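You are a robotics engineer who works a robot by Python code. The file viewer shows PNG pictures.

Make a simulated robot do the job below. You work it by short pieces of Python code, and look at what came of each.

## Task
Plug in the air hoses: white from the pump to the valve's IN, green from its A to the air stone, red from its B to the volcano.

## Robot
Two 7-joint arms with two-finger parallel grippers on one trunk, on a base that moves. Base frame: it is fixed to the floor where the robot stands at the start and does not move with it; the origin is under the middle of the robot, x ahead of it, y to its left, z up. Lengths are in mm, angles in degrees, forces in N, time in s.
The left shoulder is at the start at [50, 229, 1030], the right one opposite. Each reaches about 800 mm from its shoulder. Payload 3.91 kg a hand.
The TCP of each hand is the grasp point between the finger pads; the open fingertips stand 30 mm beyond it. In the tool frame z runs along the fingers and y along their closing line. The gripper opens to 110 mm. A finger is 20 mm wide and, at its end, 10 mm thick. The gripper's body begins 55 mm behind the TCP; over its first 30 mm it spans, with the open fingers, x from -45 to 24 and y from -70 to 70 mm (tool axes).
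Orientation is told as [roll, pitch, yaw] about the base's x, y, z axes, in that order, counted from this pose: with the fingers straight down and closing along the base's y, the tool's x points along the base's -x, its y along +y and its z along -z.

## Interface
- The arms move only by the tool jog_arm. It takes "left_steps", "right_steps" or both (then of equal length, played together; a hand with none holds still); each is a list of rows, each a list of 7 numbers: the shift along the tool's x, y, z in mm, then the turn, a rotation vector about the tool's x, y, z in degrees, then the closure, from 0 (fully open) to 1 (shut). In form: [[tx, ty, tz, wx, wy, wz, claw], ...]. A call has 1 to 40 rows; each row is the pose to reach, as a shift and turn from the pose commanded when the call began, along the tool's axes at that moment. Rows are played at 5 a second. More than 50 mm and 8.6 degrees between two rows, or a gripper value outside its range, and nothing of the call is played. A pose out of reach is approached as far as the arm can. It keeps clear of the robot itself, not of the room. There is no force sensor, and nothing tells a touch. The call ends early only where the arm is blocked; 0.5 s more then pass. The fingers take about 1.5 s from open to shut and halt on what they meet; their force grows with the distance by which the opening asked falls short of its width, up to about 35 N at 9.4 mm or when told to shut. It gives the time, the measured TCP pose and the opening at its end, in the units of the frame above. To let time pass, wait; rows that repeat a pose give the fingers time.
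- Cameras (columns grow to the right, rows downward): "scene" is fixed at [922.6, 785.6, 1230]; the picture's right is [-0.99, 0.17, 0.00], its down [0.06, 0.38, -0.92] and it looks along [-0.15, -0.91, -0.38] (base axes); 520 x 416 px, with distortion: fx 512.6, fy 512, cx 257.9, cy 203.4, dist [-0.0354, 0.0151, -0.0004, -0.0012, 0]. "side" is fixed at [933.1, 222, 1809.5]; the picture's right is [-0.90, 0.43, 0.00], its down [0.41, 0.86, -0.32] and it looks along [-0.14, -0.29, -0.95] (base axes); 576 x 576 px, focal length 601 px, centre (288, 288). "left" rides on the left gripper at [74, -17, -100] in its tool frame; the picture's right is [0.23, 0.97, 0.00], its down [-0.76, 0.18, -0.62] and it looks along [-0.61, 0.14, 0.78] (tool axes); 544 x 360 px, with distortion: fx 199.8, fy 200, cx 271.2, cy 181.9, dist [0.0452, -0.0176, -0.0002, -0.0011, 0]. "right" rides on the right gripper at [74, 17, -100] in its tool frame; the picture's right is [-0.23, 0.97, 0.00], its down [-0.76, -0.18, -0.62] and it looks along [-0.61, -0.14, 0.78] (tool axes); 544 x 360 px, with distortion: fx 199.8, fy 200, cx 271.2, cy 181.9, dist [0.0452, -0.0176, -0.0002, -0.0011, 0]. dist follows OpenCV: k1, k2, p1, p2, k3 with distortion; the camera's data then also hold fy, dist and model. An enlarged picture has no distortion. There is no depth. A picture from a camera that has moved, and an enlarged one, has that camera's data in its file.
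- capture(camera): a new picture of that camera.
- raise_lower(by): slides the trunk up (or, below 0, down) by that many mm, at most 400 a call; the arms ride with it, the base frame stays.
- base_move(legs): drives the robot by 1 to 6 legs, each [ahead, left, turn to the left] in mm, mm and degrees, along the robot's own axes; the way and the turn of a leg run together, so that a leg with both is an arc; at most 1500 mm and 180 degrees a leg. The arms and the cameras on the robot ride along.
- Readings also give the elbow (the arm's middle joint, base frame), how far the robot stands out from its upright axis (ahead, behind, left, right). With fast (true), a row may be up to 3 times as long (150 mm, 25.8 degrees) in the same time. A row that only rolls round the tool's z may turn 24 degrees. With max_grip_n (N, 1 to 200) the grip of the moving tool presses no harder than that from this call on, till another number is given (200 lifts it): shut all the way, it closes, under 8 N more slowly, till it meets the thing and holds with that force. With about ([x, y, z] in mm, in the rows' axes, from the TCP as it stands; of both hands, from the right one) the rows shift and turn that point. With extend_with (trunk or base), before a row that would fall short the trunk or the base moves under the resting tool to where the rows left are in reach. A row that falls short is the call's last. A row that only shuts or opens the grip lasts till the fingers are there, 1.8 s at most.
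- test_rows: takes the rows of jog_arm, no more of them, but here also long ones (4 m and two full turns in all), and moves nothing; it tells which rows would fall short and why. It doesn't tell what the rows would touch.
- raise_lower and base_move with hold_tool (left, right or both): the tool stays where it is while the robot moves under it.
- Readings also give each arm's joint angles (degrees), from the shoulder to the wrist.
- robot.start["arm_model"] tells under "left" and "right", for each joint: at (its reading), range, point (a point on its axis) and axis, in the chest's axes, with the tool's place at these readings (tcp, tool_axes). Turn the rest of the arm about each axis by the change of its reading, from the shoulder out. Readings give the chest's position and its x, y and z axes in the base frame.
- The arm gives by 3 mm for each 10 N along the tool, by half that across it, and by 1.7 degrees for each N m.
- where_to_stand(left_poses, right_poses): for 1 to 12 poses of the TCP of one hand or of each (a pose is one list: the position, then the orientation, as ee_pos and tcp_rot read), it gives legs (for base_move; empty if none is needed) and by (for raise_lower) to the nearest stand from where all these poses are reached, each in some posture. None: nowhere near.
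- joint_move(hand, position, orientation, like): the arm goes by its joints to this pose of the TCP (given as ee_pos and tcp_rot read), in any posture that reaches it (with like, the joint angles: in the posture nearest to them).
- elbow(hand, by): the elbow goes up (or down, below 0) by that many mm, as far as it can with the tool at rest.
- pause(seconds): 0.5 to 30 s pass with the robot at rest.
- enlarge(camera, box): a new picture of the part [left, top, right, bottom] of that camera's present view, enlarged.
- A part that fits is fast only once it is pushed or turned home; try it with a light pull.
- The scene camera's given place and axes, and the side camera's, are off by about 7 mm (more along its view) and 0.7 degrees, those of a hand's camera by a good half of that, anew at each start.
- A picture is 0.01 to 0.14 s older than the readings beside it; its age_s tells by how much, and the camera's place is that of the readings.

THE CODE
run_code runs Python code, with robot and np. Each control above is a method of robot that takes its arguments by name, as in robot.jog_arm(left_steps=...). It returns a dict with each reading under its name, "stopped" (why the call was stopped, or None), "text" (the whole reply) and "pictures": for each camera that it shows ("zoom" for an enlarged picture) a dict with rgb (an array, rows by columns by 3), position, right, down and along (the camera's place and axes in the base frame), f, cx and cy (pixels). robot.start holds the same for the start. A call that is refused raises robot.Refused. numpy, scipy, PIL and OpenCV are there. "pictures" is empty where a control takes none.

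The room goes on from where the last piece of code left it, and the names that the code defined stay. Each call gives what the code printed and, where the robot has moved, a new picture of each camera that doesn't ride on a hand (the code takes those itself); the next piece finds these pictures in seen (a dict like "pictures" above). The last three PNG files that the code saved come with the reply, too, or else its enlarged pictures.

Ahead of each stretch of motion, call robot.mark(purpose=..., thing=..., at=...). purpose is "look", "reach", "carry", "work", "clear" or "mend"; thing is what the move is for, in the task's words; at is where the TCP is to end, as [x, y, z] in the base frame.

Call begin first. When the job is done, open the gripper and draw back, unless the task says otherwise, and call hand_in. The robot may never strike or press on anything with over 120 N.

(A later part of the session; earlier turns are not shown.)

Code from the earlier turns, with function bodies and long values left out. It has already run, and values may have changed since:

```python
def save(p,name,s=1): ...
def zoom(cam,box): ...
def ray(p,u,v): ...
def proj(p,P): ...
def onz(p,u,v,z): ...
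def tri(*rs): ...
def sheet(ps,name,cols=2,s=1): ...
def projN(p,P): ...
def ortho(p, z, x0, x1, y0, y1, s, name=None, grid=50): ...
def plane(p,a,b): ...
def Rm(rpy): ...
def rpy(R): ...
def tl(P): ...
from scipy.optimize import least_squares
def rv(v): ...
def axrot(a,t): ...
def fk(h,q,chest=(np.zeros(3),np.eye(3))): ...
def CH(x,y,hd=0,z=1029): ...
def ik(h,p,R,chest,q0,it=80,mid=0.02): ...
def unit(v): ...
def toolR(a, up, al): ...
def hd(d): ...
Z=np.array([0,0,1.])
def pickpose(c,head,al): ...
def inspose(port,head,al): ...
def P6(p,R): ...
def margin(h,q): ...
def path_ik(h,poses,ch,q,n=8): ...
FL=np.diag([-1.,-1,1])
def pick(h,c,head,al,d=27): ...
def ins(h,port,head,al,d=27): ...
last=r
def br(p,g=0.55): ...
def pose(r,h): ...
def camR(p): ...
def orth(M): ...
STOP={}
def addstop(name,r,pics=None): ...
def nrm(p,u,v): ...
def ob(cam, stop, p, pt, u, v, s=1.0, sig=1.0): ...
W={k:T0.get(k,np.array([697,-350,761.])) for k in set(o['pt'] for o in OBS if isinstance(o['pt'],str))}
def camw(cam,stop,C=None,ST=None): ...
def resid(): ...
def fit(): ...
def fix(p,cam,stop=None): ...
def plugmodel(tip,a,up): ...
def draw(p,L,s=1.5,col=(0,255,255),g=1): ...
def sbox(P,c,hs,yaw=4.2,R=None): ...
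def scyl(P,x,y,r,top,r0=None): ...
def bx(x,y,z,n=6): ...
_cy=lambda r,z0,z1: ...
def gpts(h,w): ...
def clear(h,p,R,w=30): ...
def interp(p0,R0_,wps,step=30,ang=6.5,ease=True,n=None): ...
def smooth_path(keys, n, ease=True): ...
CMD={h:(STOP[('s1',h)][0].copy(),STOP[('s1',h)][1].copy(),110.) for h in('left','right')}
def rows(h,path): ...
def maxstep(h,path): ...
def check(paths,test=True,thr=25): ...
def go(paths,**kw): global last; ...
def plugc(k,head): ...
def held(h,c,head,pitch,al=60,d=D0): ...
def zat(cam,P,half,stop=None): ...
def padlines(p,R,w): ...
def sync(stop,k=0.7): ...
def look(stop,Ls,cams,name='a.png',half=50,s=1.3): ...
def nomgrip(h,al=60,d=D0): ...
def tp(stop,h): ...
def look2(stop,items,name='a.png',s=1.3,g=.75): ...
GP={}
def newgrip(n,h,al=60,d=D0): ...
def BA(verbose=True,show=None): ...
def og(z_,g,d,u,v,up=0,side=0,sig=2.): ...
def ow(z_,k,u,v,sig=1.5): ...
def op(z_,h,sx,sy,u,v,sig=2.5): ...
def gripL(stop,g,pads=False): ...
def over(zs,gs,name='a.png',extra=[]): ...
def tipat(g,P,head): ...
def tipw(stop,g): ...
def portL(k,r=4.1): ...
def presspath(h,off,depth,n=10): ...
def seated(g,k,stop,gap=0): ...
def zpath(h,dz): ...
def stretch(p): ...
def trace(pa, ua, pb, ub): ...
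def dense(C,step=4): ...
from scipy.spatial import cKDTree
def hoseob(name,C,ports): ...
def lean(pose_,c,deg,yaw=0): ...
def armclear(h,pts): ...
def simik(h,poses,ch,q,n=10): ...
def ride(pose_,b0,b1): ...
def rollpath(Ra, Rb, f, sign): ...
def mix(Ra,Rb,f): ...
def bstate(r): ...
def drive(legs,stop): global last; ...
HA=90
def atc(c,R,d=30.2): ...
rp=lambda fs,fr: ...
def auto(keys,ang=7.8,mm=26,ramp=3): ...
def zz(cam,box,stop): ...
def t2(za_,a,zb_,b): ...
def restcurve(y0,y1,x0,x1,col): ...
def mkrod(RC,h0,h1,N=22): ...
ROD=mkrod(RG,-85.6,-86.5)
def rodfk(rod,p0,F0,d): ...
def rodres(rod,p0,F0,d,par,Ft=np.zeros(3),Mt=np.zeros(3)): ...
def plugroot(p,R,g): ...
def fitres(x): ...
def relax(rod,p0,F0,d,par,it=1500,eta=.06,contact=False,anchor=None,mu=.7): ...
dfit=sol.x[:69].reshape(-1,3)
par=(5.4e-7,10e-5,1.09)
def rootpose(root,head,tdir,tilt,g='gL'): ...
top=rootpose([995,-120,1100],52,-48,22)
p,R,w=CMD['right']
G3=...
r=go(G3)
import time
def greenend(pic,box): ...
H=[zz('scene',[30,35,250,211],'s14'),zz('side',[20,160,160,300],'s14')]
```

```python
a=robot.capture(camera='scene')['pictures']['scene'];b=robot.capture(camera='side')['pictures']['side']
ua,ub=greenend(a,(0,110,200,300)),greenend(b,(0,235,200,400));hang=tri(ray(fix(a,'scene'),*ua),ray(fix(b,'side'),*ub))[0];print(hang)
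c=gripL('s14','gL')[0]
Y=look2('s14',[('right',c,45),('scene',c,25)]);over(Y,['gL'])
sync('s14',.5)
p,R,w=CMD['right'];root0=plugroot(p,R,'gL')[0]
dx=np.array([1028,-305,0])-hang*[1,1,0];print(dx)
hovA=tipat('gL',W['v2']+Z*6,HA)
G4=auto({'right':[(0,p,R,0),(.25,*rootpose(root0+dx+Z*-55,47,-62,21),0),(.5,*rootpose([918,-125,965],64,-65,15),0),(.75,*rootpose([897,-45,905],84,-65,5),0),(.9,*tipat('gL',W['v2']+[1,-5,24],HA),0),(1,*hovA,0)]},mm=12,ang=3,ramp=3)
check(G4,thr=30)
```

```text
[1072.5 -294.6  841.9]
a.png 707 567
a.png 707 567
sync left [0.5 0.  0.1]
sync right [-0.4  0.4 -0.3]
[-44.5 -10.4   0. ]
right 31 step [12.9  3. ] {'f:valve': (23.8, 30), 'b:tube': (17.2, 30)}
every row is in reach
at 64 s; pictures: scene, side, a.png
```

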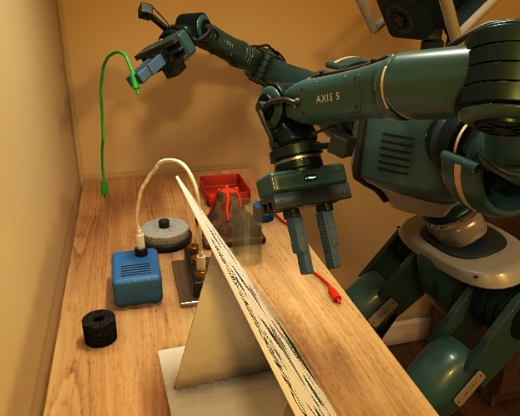

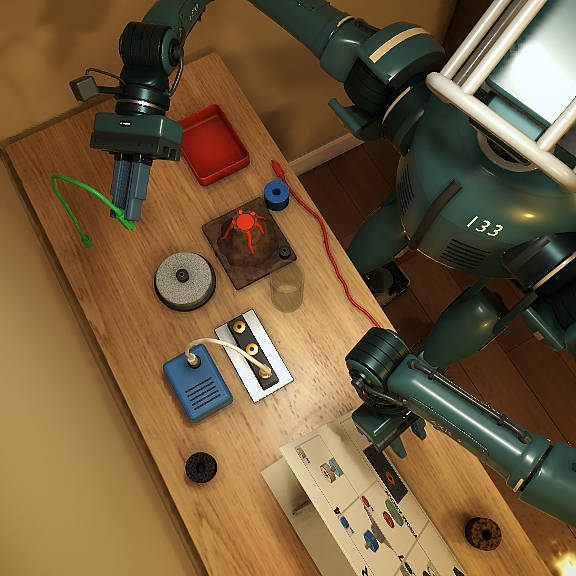

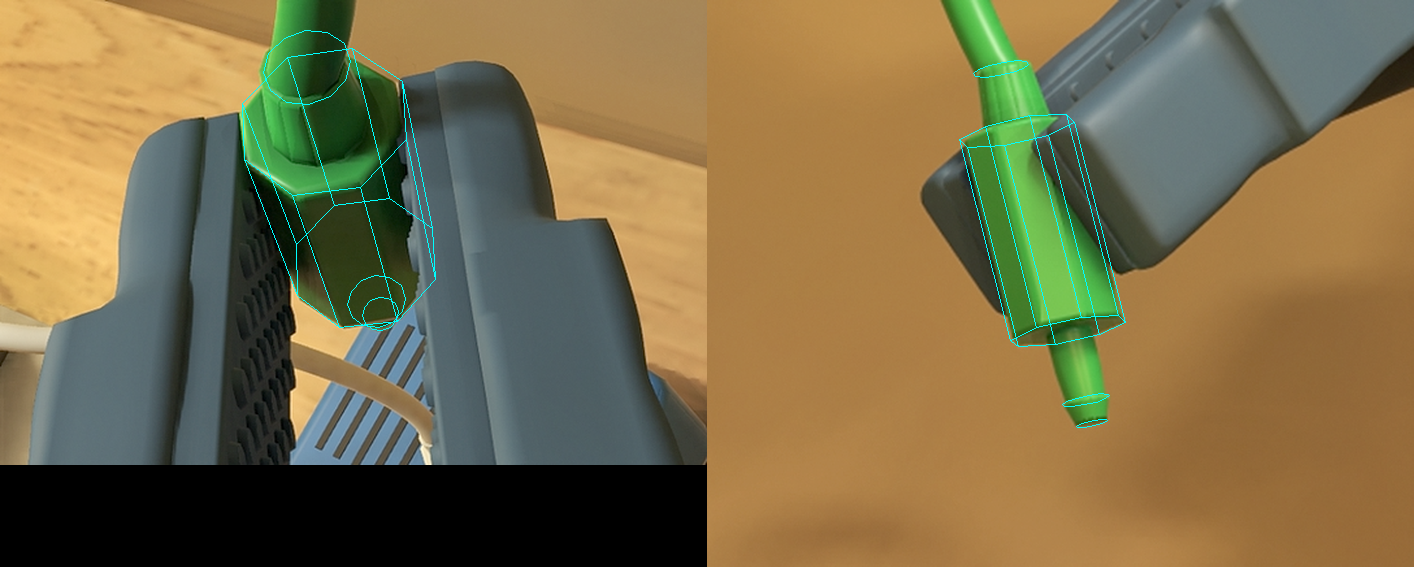

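```python
robot.mark(purpose='carry',thing='green hose plug to A',at=[float(x) for x in hovA[0]])
r=go(G4); addstop('s15',r)
Y=look2('s15',[('right',W['v2']+Z*10,45),('scene',W['v2']+Z*10,25),('side',W['v2']+Z*20,25)])
```

```text
t 70.3 stopped None chest [446.7, -52.4, 1031.4]
left [746.4 225.8 935.7] err [0.7 0.2 0.7] [ 0.  0. -0.] w 28.6 q [ 124.   36. -114.  122.  108. -104.  -10.] el [ 630.  390. 1176.]
right [888.7 -33.5 859.6] err [0.1 0.2 1.2] [ 0.2  0.2 -0.1] w 13.0 q [  88.   57. -103.  115.  -53.   23.  -52.] el [ 776. -468. 1019.]
a.png 707 707
at 70 s; pictures: scene, side, a.png
```

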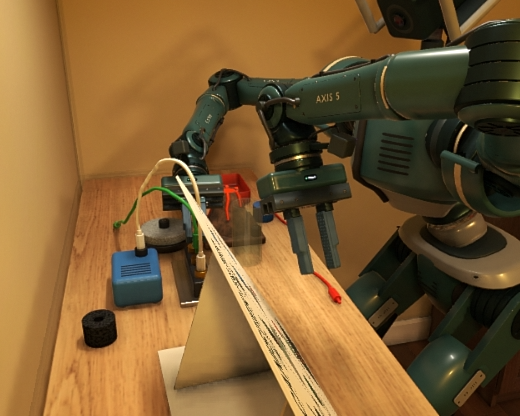

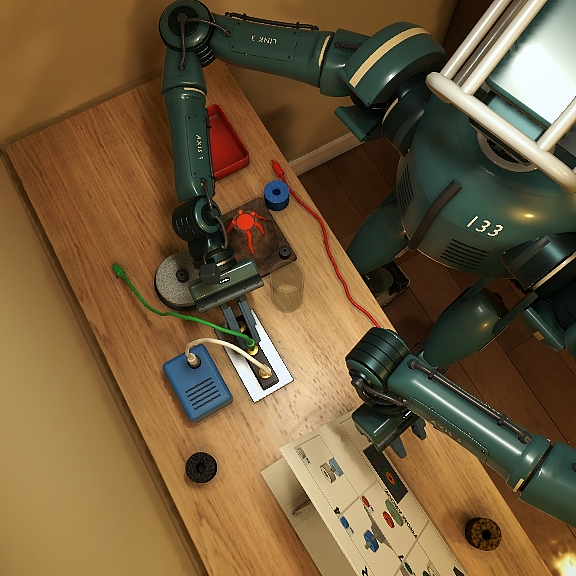

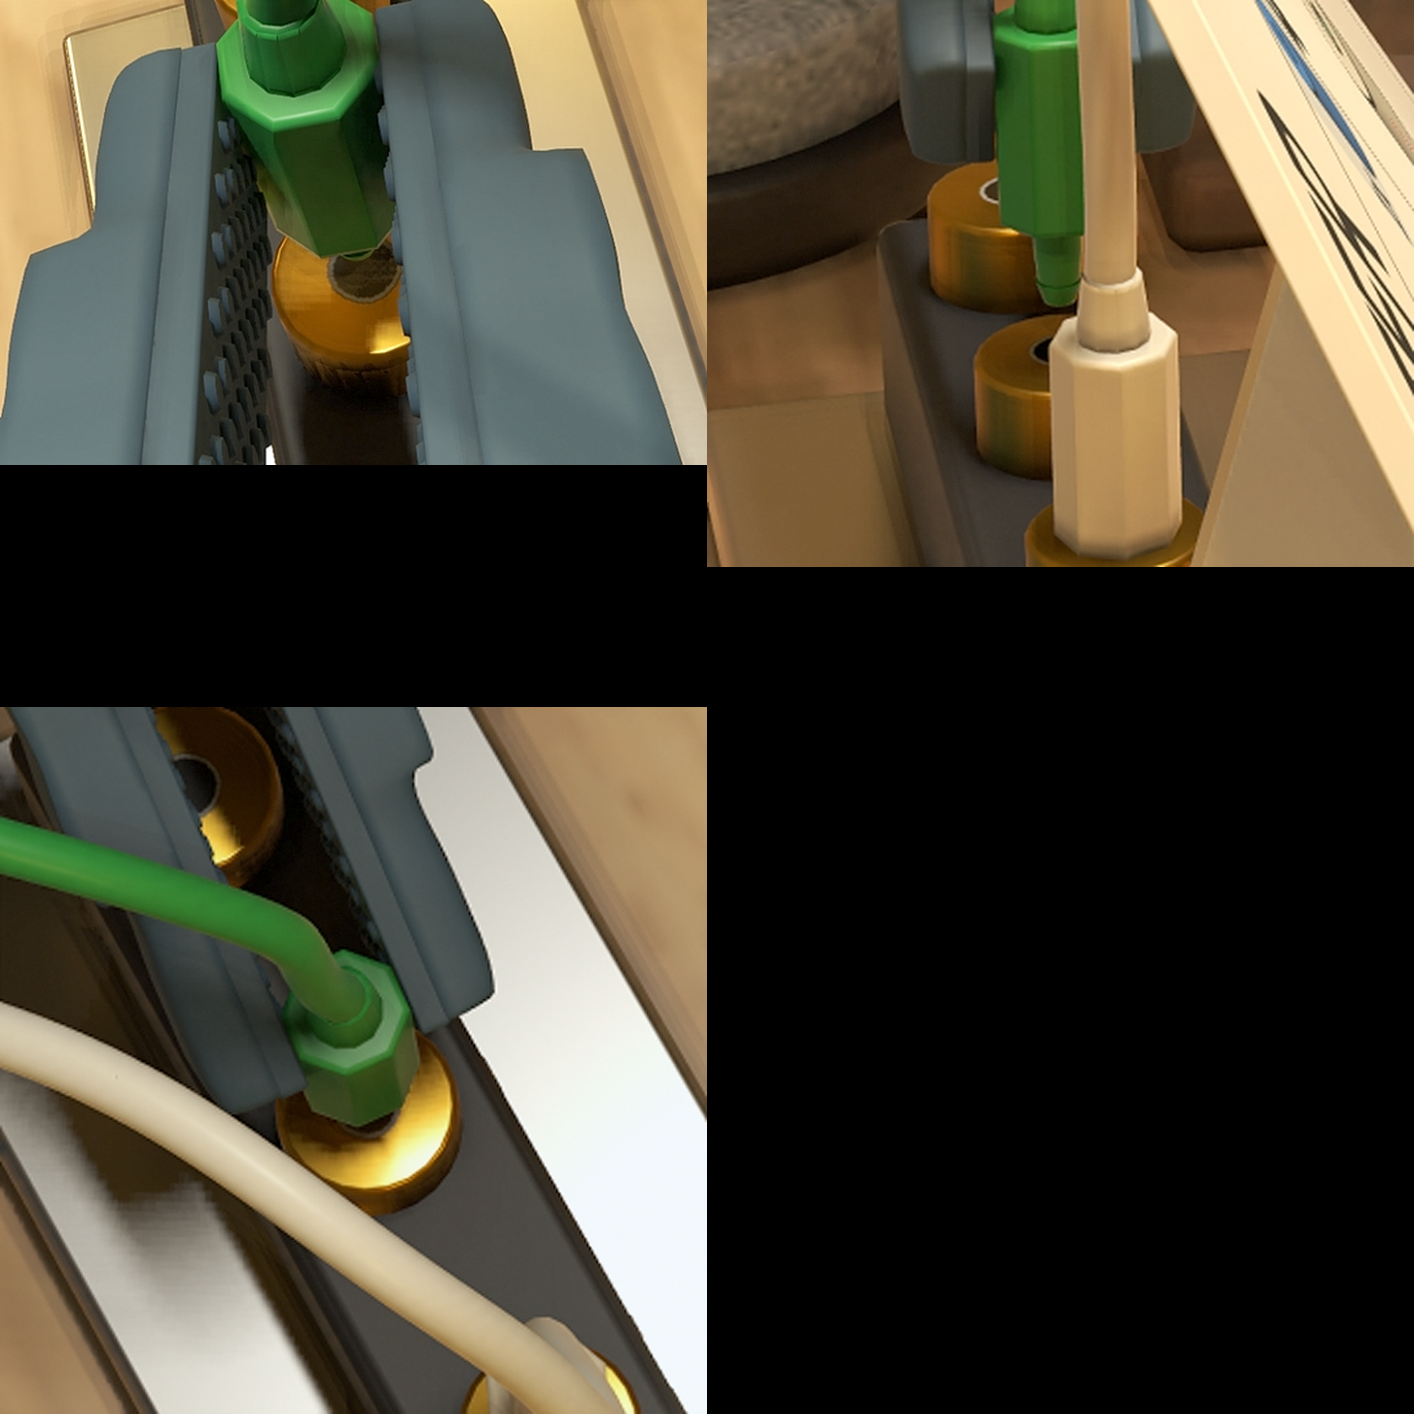

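```python
ow(Y[0],'v2',364,272,sig=3);og(Y[0],'gL',38,307,124,up=7,sig=3);og(Y[0],'gL',12,342,253,up=7)
og(Y[1],'gL',0,1059-707,299,sig=3)
og(Y[2],'gL',38,347,1012-707,sig=3);og(Y[2],'gL',12,380,1117-707,up=-7,sig=3);ow(Y[2],'v2',366,1103-707,sig=4)
BA(show=['gL','v2'])
off,a=tipw('s15','gL');off=off-W['v2'];print(off,np.degrees(a[:2]))
over(Y,['gL'],extra=portL('v2'))
```

```text
cost 93.4 n 230
grip gL [ 1.4  0.7  0.4  3.8 -1.1  0.9] sd [0.4 0.3 0.2 1.2 0.3 0.4]
v2 [888.7  -7.4 811.4] [0.2 0.3 0.4]
[-0.3  0.   7.2] [-0.3  0.4]
a.png 707 707
at 70 s; pictures: a.png
```

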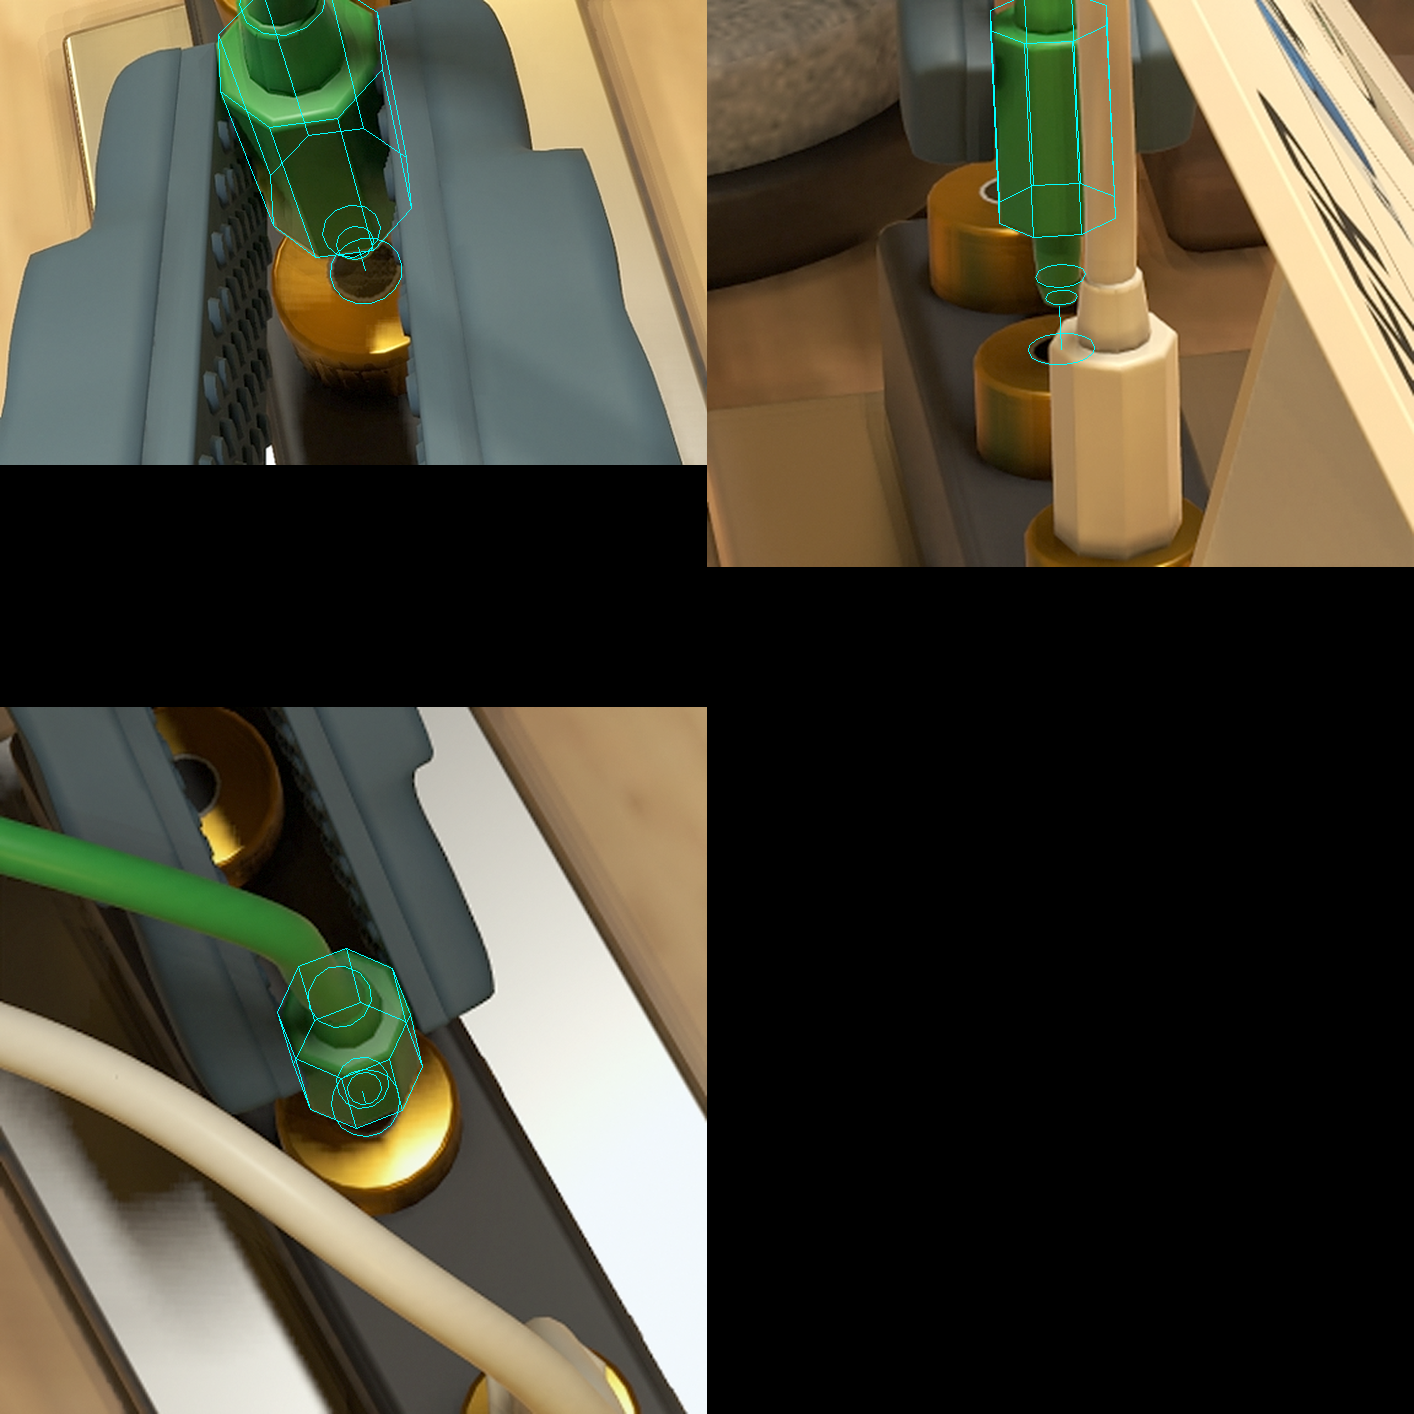

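```python
P2={'right':presspath('right',off,17,11)};P2['right'].append(P2['right'][-1])
robot.mark(purpose='work',thing='green hose plug into A',at=[float(x) for x in P2['right'][-1][0]])
r=go(P2); addstop('s16',r);print(tipw('s16','gL')[0]-W['v2'])
Ya=look2('s16',[('right',W['v2']+Z*8,40),('scene',W['v2']+Z*8,16)],'a.png',g=.6)
```

```text
t 73.0 stopped None chest [446.4, -51.8, 1031.4]
left [745.7 225.5 935.9] err [-0.  -0.1  0.9] [ 0.1 -0.  -0.1] w 28.6 q [ 124.   36. -114.  122.  108. -104.  -10.] el [ 632.  390. 1171.]
right [888.4 -32.9 838.9] err [-0.4  0.8  4.7] [ 0.7  0.1 -0.2] w 13.0 q [  84.   56. -102.  114.  -53.   22.  -56.] el [ 779. -468. 1007.]
[ -0.1   0.3 -13. ]
a.png 707 567
at 73 s; pictures: scene, side, a.png
```

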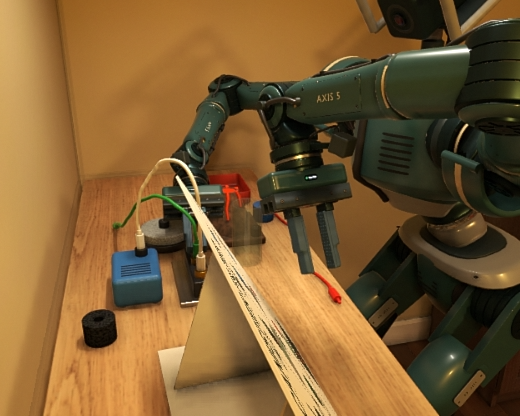

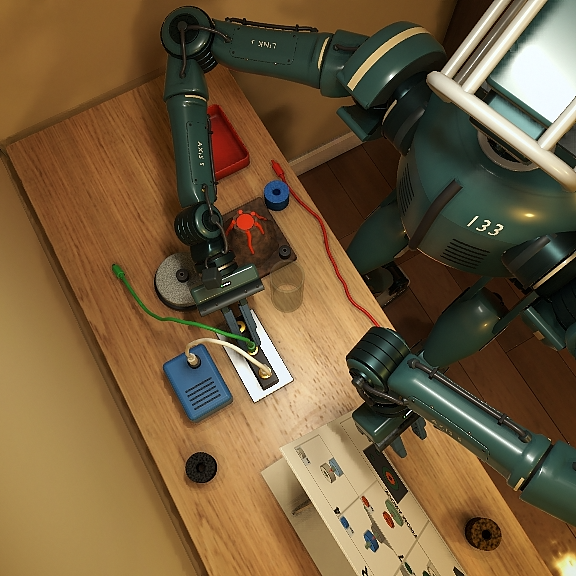

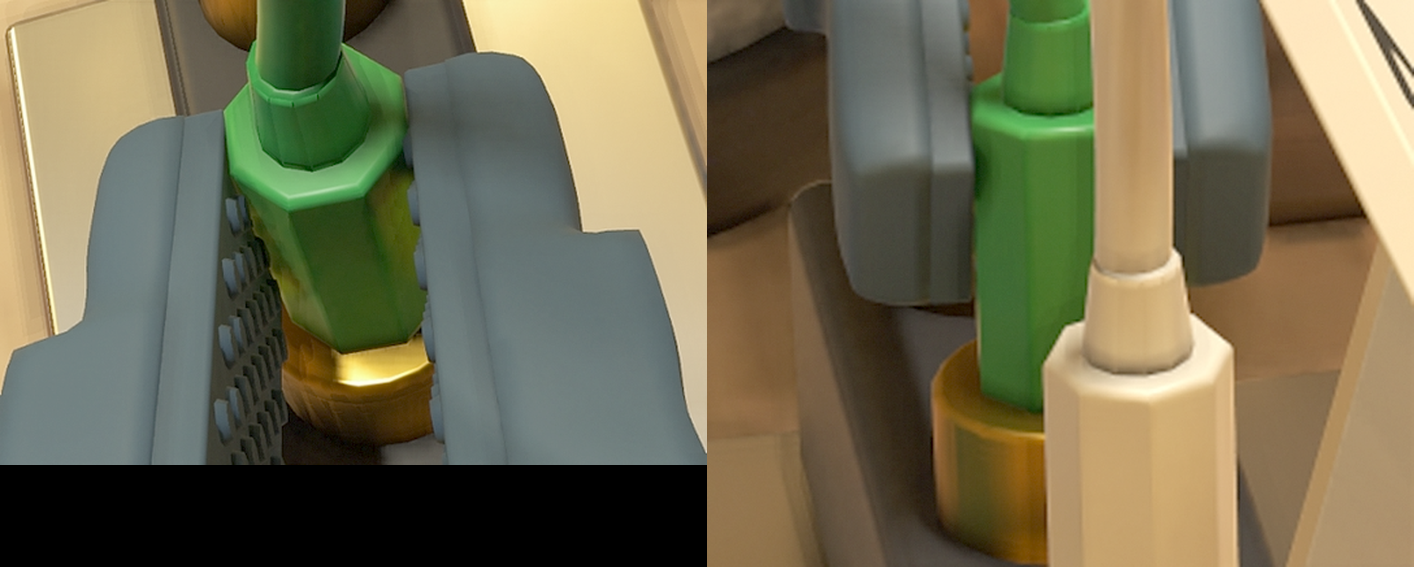

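```python
robot.mark(purpose='work',thing='light pull on the green plug in A',at=[float(x) for x in CMD['right'][0]+Z*7])
r=go({'right':zpath('right',[2.5,4.5,6,7,7])}); addstop('s17',r);print(tipw('s17','gL')[0]-W['v2'])
Yb=look2('s17',[('right',W['v2']+Z*8,40),('scene',W['v2']+Z*8,16)],'a.png',g=.6)
H=[zz('scene',[100,170,220,266],'s17'),zz('side',[105,230,265,390],'s17'),zz('scene',[100,208,140,240],'s17'),zz('side',[100,252,140,292],'s17')]
sheet([draw(z_,[],z_['s'],g=.75) for z_ in H],'b.png')
```

```text
t 74.1 stopped None chest [447.2, -53.0, 1033.7]
left [746.4 225.9 935.7] err [0.7 0.3 0.7] [ 0.  0. -0.] w 28.6 q [ 124.   36. -114.  122.  108. -104.  -10.] el [ 632.  390. 1171.]
right [888.5 -32.6 839.2] err [-0.3  1.1 -2. ] [-0.   0.2 -0.2] w 13.0 q [  86.   56. -104.  114.  -52.   22.  -56.] el [ 779. -466. 1015.]
[ -0.1   0.  -12.8]
a.png 707 567
b.png 707 707
at 74 s; pictures: scene, side, a.png, b.png
```

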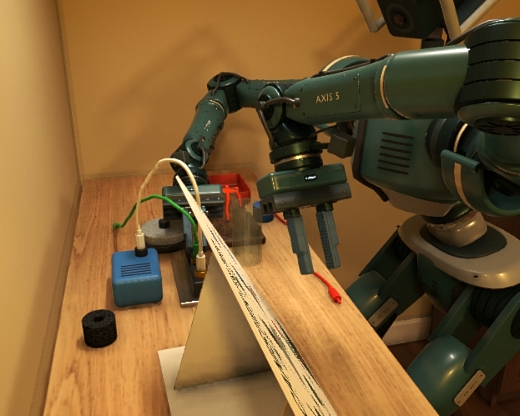

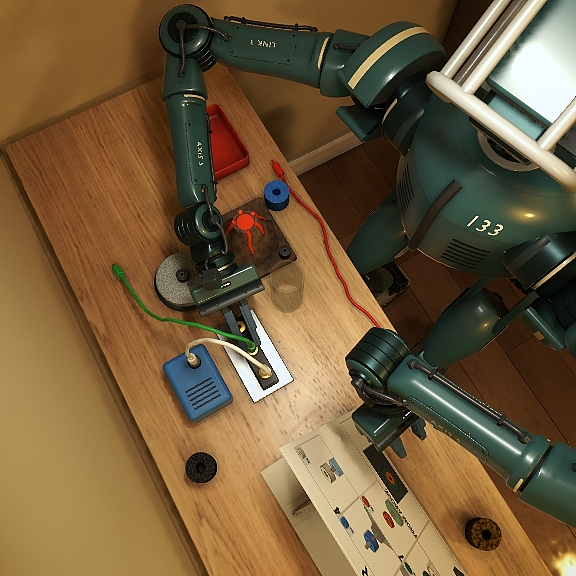

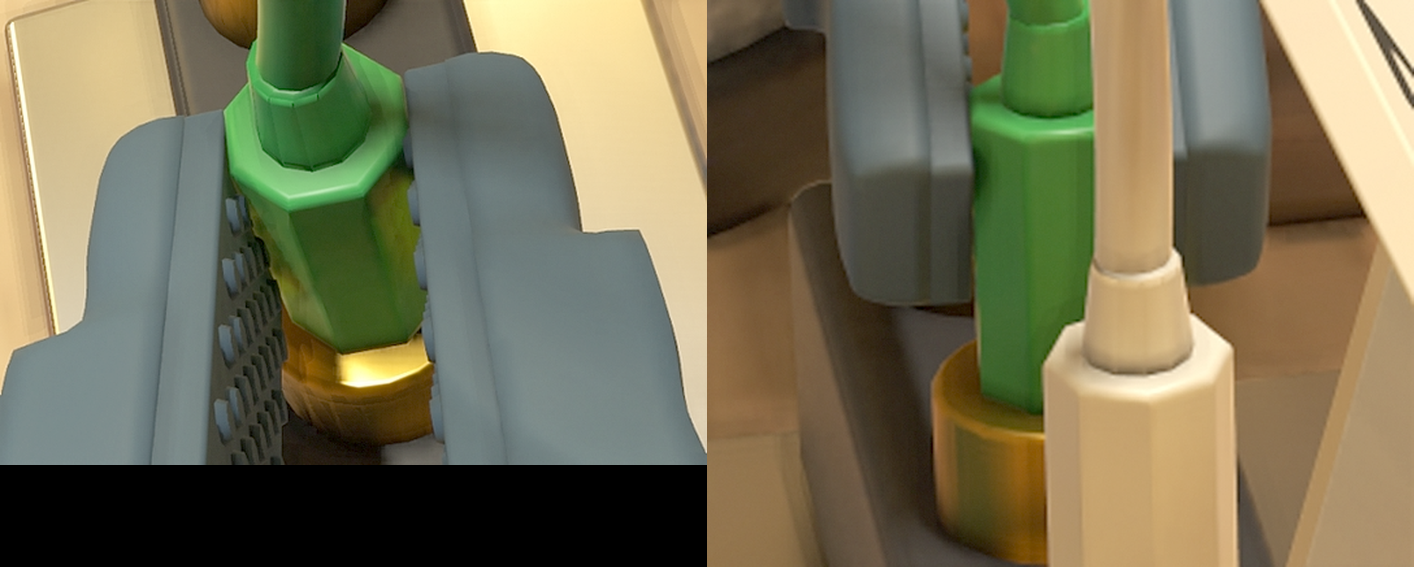

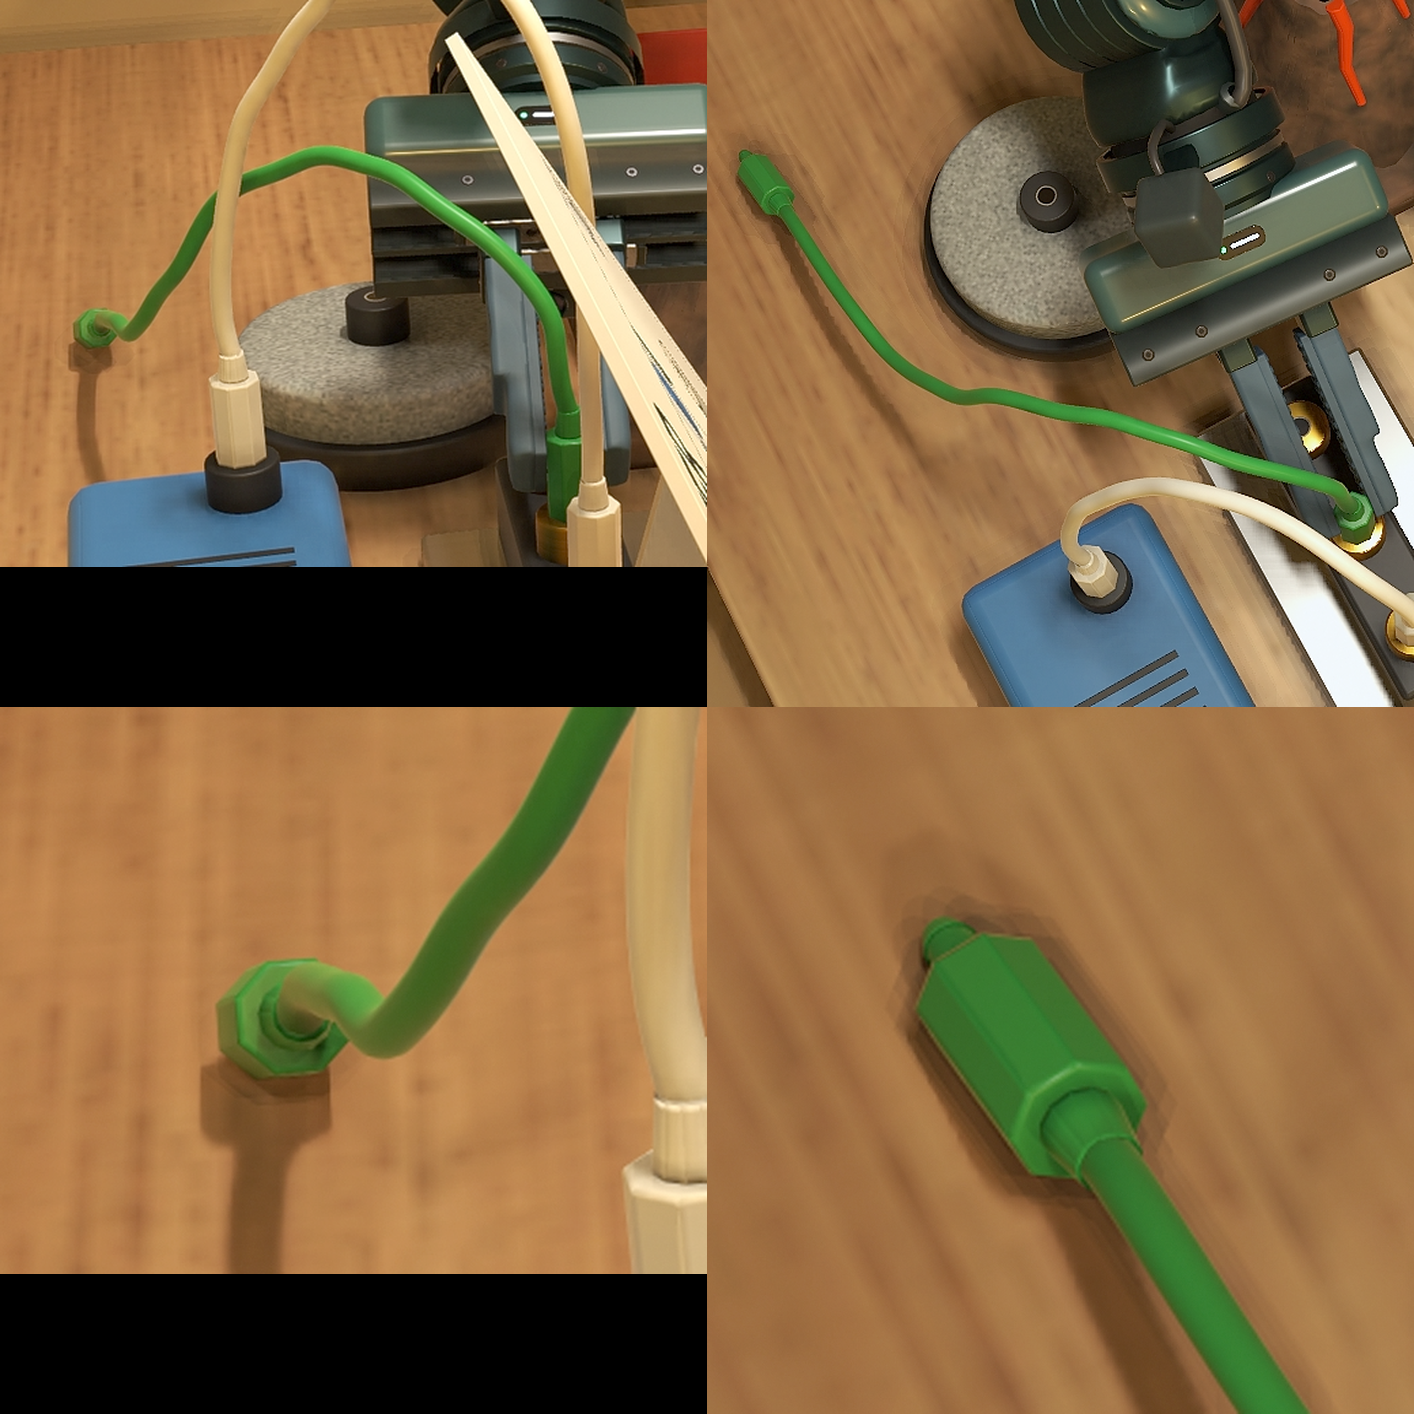

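```python
def plugframe(head,pitch,roll):
    a=hd(head)*np.cos(np.radians(pitch))-Z*np.sin(np.radians(pitch));u=hd(head)*np.sin(np.radians(pitch))+Z*np.cos(np.radians(pitch));u=axrot(a,np.radians(roll))@u
    return np.column_stack([a,u,np.cross(a,u)])
def fitloose(pts,x0):
    def f(x):
        Rp=plugframe(*x[3:]);return np.concatenate([proj(fix(z_,z_['cam'],z_['stop']),x[:3]+Rp@np.array([-d,up,sd]))*z_['s']-[u,v] for z_,d,up,sd,u,v in pts]+[[x[5]/20]])
    s=least_squares(f,x0);print('loose',s.x,s.fun.round(0));return s.x
LG=fitloose([(H[2],38,0,0,282,1018-707),(H[3],38,0,0,1079-707,1120-707),(H[3],3,0,0,949-707,943-707),(H[3],12,7,-2.9,980-707,935-707),(H[3],12,7,2.9,934-707,961-707),(H[3],38,7,-2.9,1078-707,1061-707),(H[3],38,7,2.9,1032-707,1087-707)],[1050,-280,762,-80,20,0])
Lg=plugmodel(LG[:3],*plugframe(*LG[3:]).T[:2])
sheet([draw(fix(z_,z_['cam']),Lg,z_['s'],g=.75) for z_ in H[2:]],'a.png')
GH=trace(H[0],[(105,322),(128,333),(160,292),(200,228),(250,180),(325,155),(390,175),(460,220),(530,285),(560,350),(568,410)],H[1],[(785-707,207),(830-707,280),(880-707,345),(930-707,385),(985-707,395),(1050-707,408),(1130-707,428),(1210-707,453),(1290-707,477),(1340-707,492),(1353-707,512)])
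print(GH)
```

```text
loose [1055.3 -273.8  759.8  -76.7   25.5   14.9] [  6.   1.  -6.   5.  -6.   7. -47.  19.  52. -29. -48.  24.  51. -25.   1.]
a.png 707 707
[[1041.2 -213.5  790.4]
 [1026.7 -149.5  814.3]
 [1011.8 -116.1  843. ]
 [ 996.2  -96.7  872.2]
 [ 978.6  -77.7  894.7]
 [ 954.9  -53.9  910.7]
 [ 936.2  -37.7  909.6]
 [ 916.8  -21.3  901. ]
 [ 898.   -11.5  883.5]
 [ 890.4   -7.5  864. ]
 [ 888.8   -7.   844.8]]
at 74 s; pictures: a.png
```

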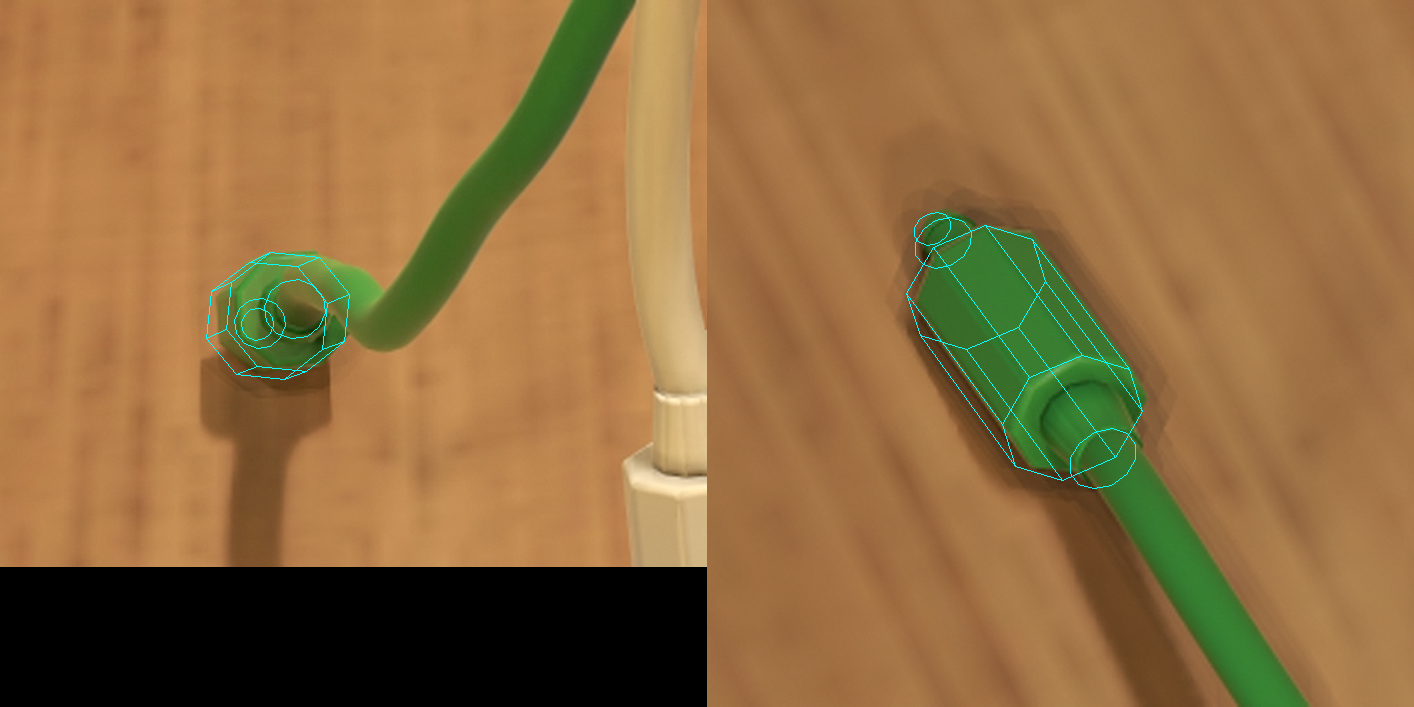

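```python
LG=fitloose([(H[2],38,0,0,282,1018-707),(H[3],38,0,0,1079-707,1120-707),(H[3],3,0,0,949-707,943-707),(H[3],12,7,2.9,980-707,935-707),(H[3],12,7,-2.9,934-707,961-707),(H[3],38,7,2.9,1078-707,1061-707),(H[3],38,7,-2.9,1032-707,1087-707)],[1050,-280,762,-80,20,0])
Rp=plugframe(*LG[3:]);Lg=plugmodel(LG[:3],Rp[:,0],Rp[:,1])
sheet([draw(fix(z_,z_['cam']),Lg,z_['s'],g=.75) for z_ in H[2:]],'a.png')
hoseob('green',np.vstack([LG[:3]-Rp[:,0]*46,GH]),['v2'])
def graspof(h,LG,al,d,dtip,rollf=1):
    Rp=plugframe(LG[3],LG[4],LG[5]*rollf);R=toolR(Rp[:,0],Rp[:,1],al);R=R@FL if h=='left' else R
    c=LG[:3]-Rp[:,0]*dtip;return c-R[:,2]*d,R
GgR=graspof('right',LG,60,26,27);print(GgR[1][:,2].round(2).tolist(),{k:round(float(v),1) for k,v in clear('right',*GgR,28).items() if v<40})
p,R,w=CMD['right'];print(rollpath(R,GgR[1],1,1)[1])
preR=(GgR[0]+Z*35,GgR[1])
G5=auto({'right':[(0,p,R,28),(.2,p-R[:,2]*55,R,28),(.45,np.array([905,-185,915.]),mix(R,GgR[1],.15),28),(.75,np.array([1000,-250,890.]),mix(R,GgR[1],.75),28),(1,*preR,28)]},mm=24)
G5['right'].insert(0,(p,R,28))
check(G5,thr=40)
```

```text
loose [1054.7 -273.8  760.   -77.    25.4    8.7] [ 9. -0. -3.  3. -1.  5.  3. -4. -2. -3.  1.  1. -5.  2.  0.]
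a.png 707 707
[0.15, -0.05, -0.99] {'f:table': 5.0, 'f:stone': 31.9, 'f:green': 11.9}
347.13387384059183
right 20 step [22.9  7.5] {'f:tube': (39.7, 0), 'f:valve': (7.7, 0), 'f:white': (37.0, 0), 'f:plug_v3': (33.8, 0), 'f:green': (11.6, 1), 'f:plug_v2': (6.3, 0), 'b:tube': (16.7, 0), 'b:volcano': (34.3, 4), 'b:green': (24.2, 0)}
every row is in reach
at 74 s; pictures: scene, side, a.png
```

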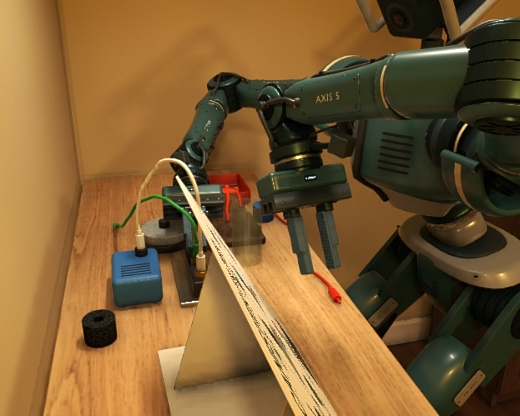

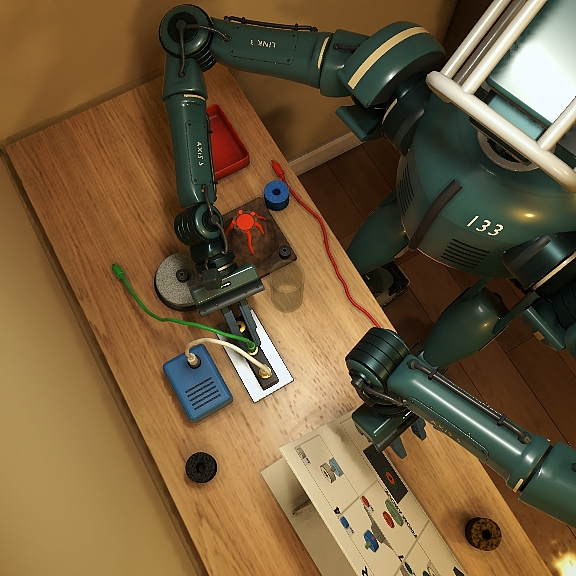

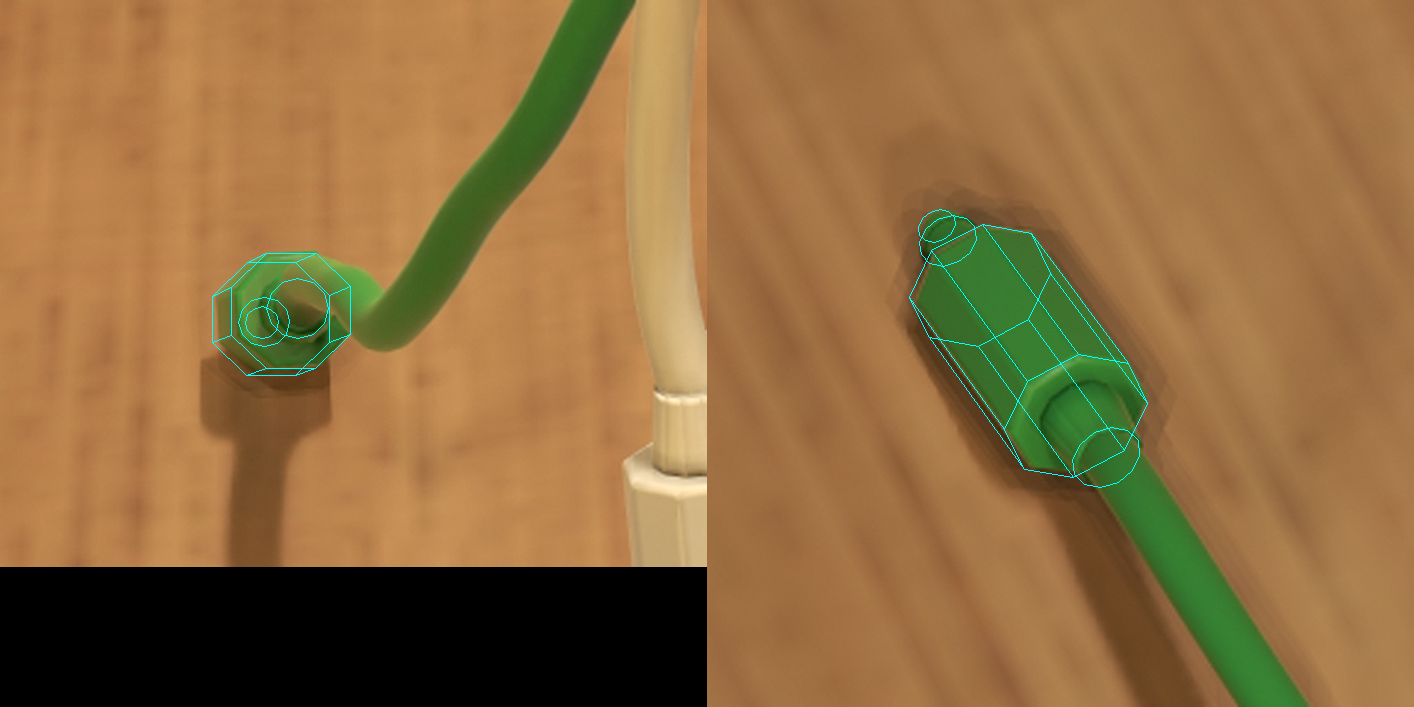

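```python
chR=(np.array(last['chest position']),np.array(last['chest axes']).T)
q=simik('right',[x[:2] for x in G5['right'][3::4]],chR,last['right_joint angles'],n=3)
robot.mark(purpose='reach',thing='green hose plug for the air stone',at=[float(x) for x in GgR[0]])
r=go(G5); addstop('s18',r)
cc=LG[:3]-Rp[:,0]*25
Y=look2('s18',[('right',cc+Z*15,60),('scene',cc+Z*15,35)])
sheet([draw(fix(z_,z_['cam'],'s18'),Lg+padlines(*STOP[('s18','right')]),z_['s'],g=.75) for z_ in Y],'a.png')
```

```text
right [ 75.  63. -88. 116. -57.  31. -53.] 0.0 [ 749. -497.  994.] {} {}
right [ 73.  75. -76. 117. -53.  48. -56.] 0.0 [ 699. -534. 1009.] {} {}
right [ 80.  74. -73. 107. -65.  70. -53.] 0.0 [ 705. -532. 1021.] {} {}
right [ 90.  59. -84.  93. -88.  85. -51.] 0.0 [ 769. -480. 1036.] {} {}
right [ 91.  50. -94.  85. -97.  83. -51.] 0.0 [ 799. -444. 1036.] {} {'f:green': 20}
t 78.7 stopped None chest [447.2, -53.0, 1033.8]
left [746.4 225.9 935.6] err [0.7 0.3 0.6] [ 0.  0. -0.] w 28.6 q [ 124.   36. -114.  122.  108. -104.  -10.] el [ 630.  389. 1172.]
right [1045.5 -248.1  832.3] err [0.  0.6 0. ] [ 0.1  0.5 -0.3] w 27.3 q [ 100.   49. -108.   85.  -91.   78.  -51.] el [ 801. -444. 1064.]
a.png 707 567
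a.png 707 567
at 79 s; pictures: scene, side, a.png
```

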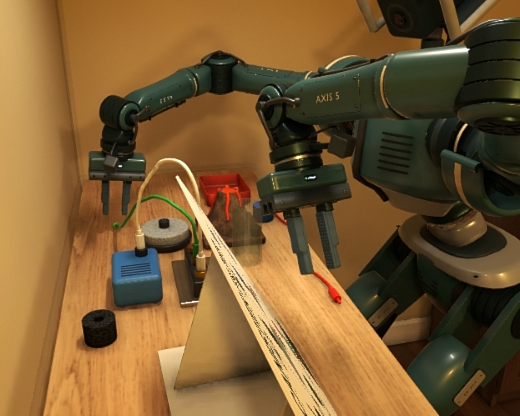

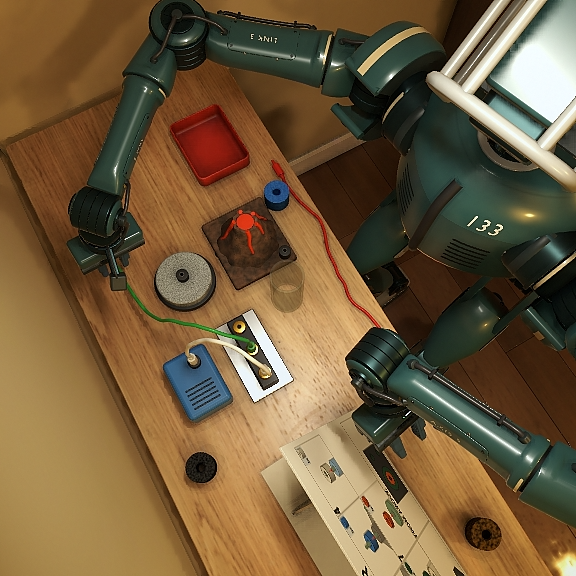

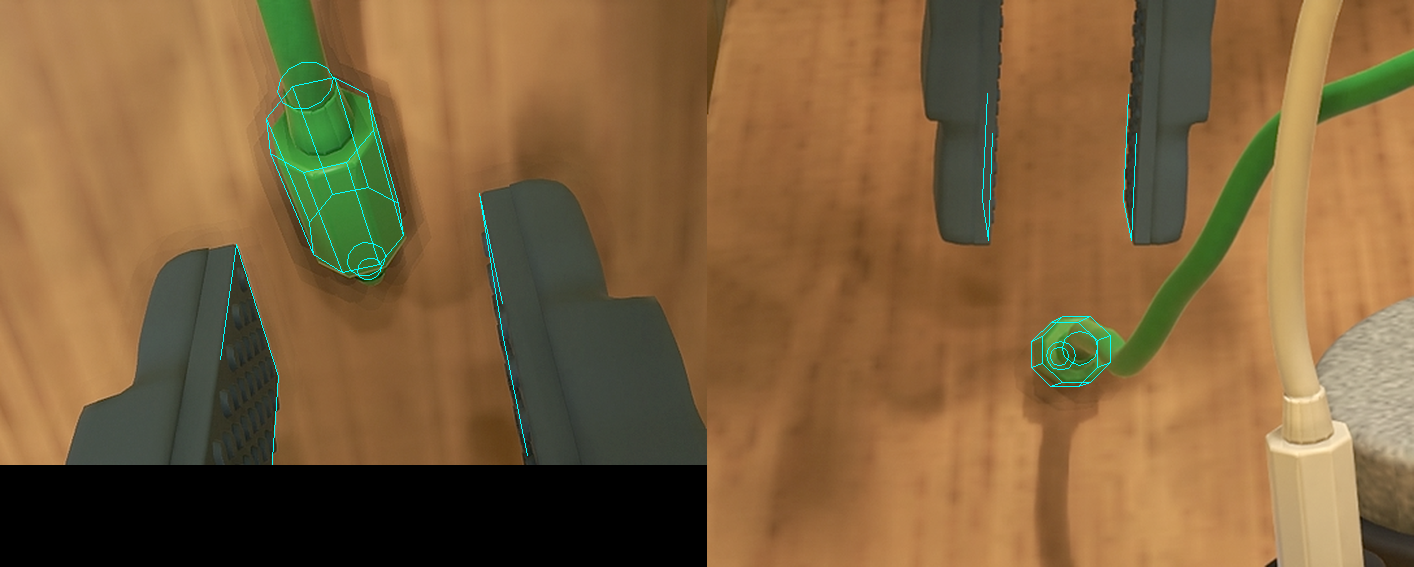

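```python
B={'right':smooth_path([(0,*CMD['right']),(1,*GgR,28)],5)+[(*GgR,28),(*GgR,0)]}
r=go(B); addstop('s19',r)
GP['gR']=('right',GgR[1].T@(LG[:3]-GgR[0]),GgR[1].T@Rp)
Y=look2('s19',[('right',cc,45),('scene',cc,25)]);over(Y,['gR'])
HS=88
hovS=tipat('gR',W['stone']+Z*8,HS);p,R,w=CMD['right']
G6=auto({'right':[(0,p,R,0),(.25,p+[-8,3,45],mix(R,hovS[1],.15),0),(.65,np.array([975,-222,885.]),mix(R,hovS[1],.8),0),(.85,hovS[0]+[3,-2,16],hovS[1],0),(1,*hovS,0)]},mm=14,ang=5)
check(G6,thr=30)
```

```text
t 80.8 stopped None chest [447.1, -53.0, 1033.8]
left [746.4 225.8 935.7] err [0.7 0.2 0.7] [ 0.  0. -0.] w 28.6 q [ 124.   36. -114.  122.  108. -104.  -10.] el [ 630.  389. 1172.]
right [1045.  -248.3  796.6] err [-0.5  0.4 -0.7] [ 0.1  0.4 -0.3] w 12.7 q [  96.   49. -108.   85.  -93.   74.  -50.] el [ 800. -434. 1050.]
a.png 707 567
a.png 707 567
right 19 step [13.5  5.1] {'f:table': (9.6, 0), 'f:stone': (24.3, 18), 'f:green': (5.4, 1)}
every row is in reach
at 81 s; pictures: scene, side, a.png
```

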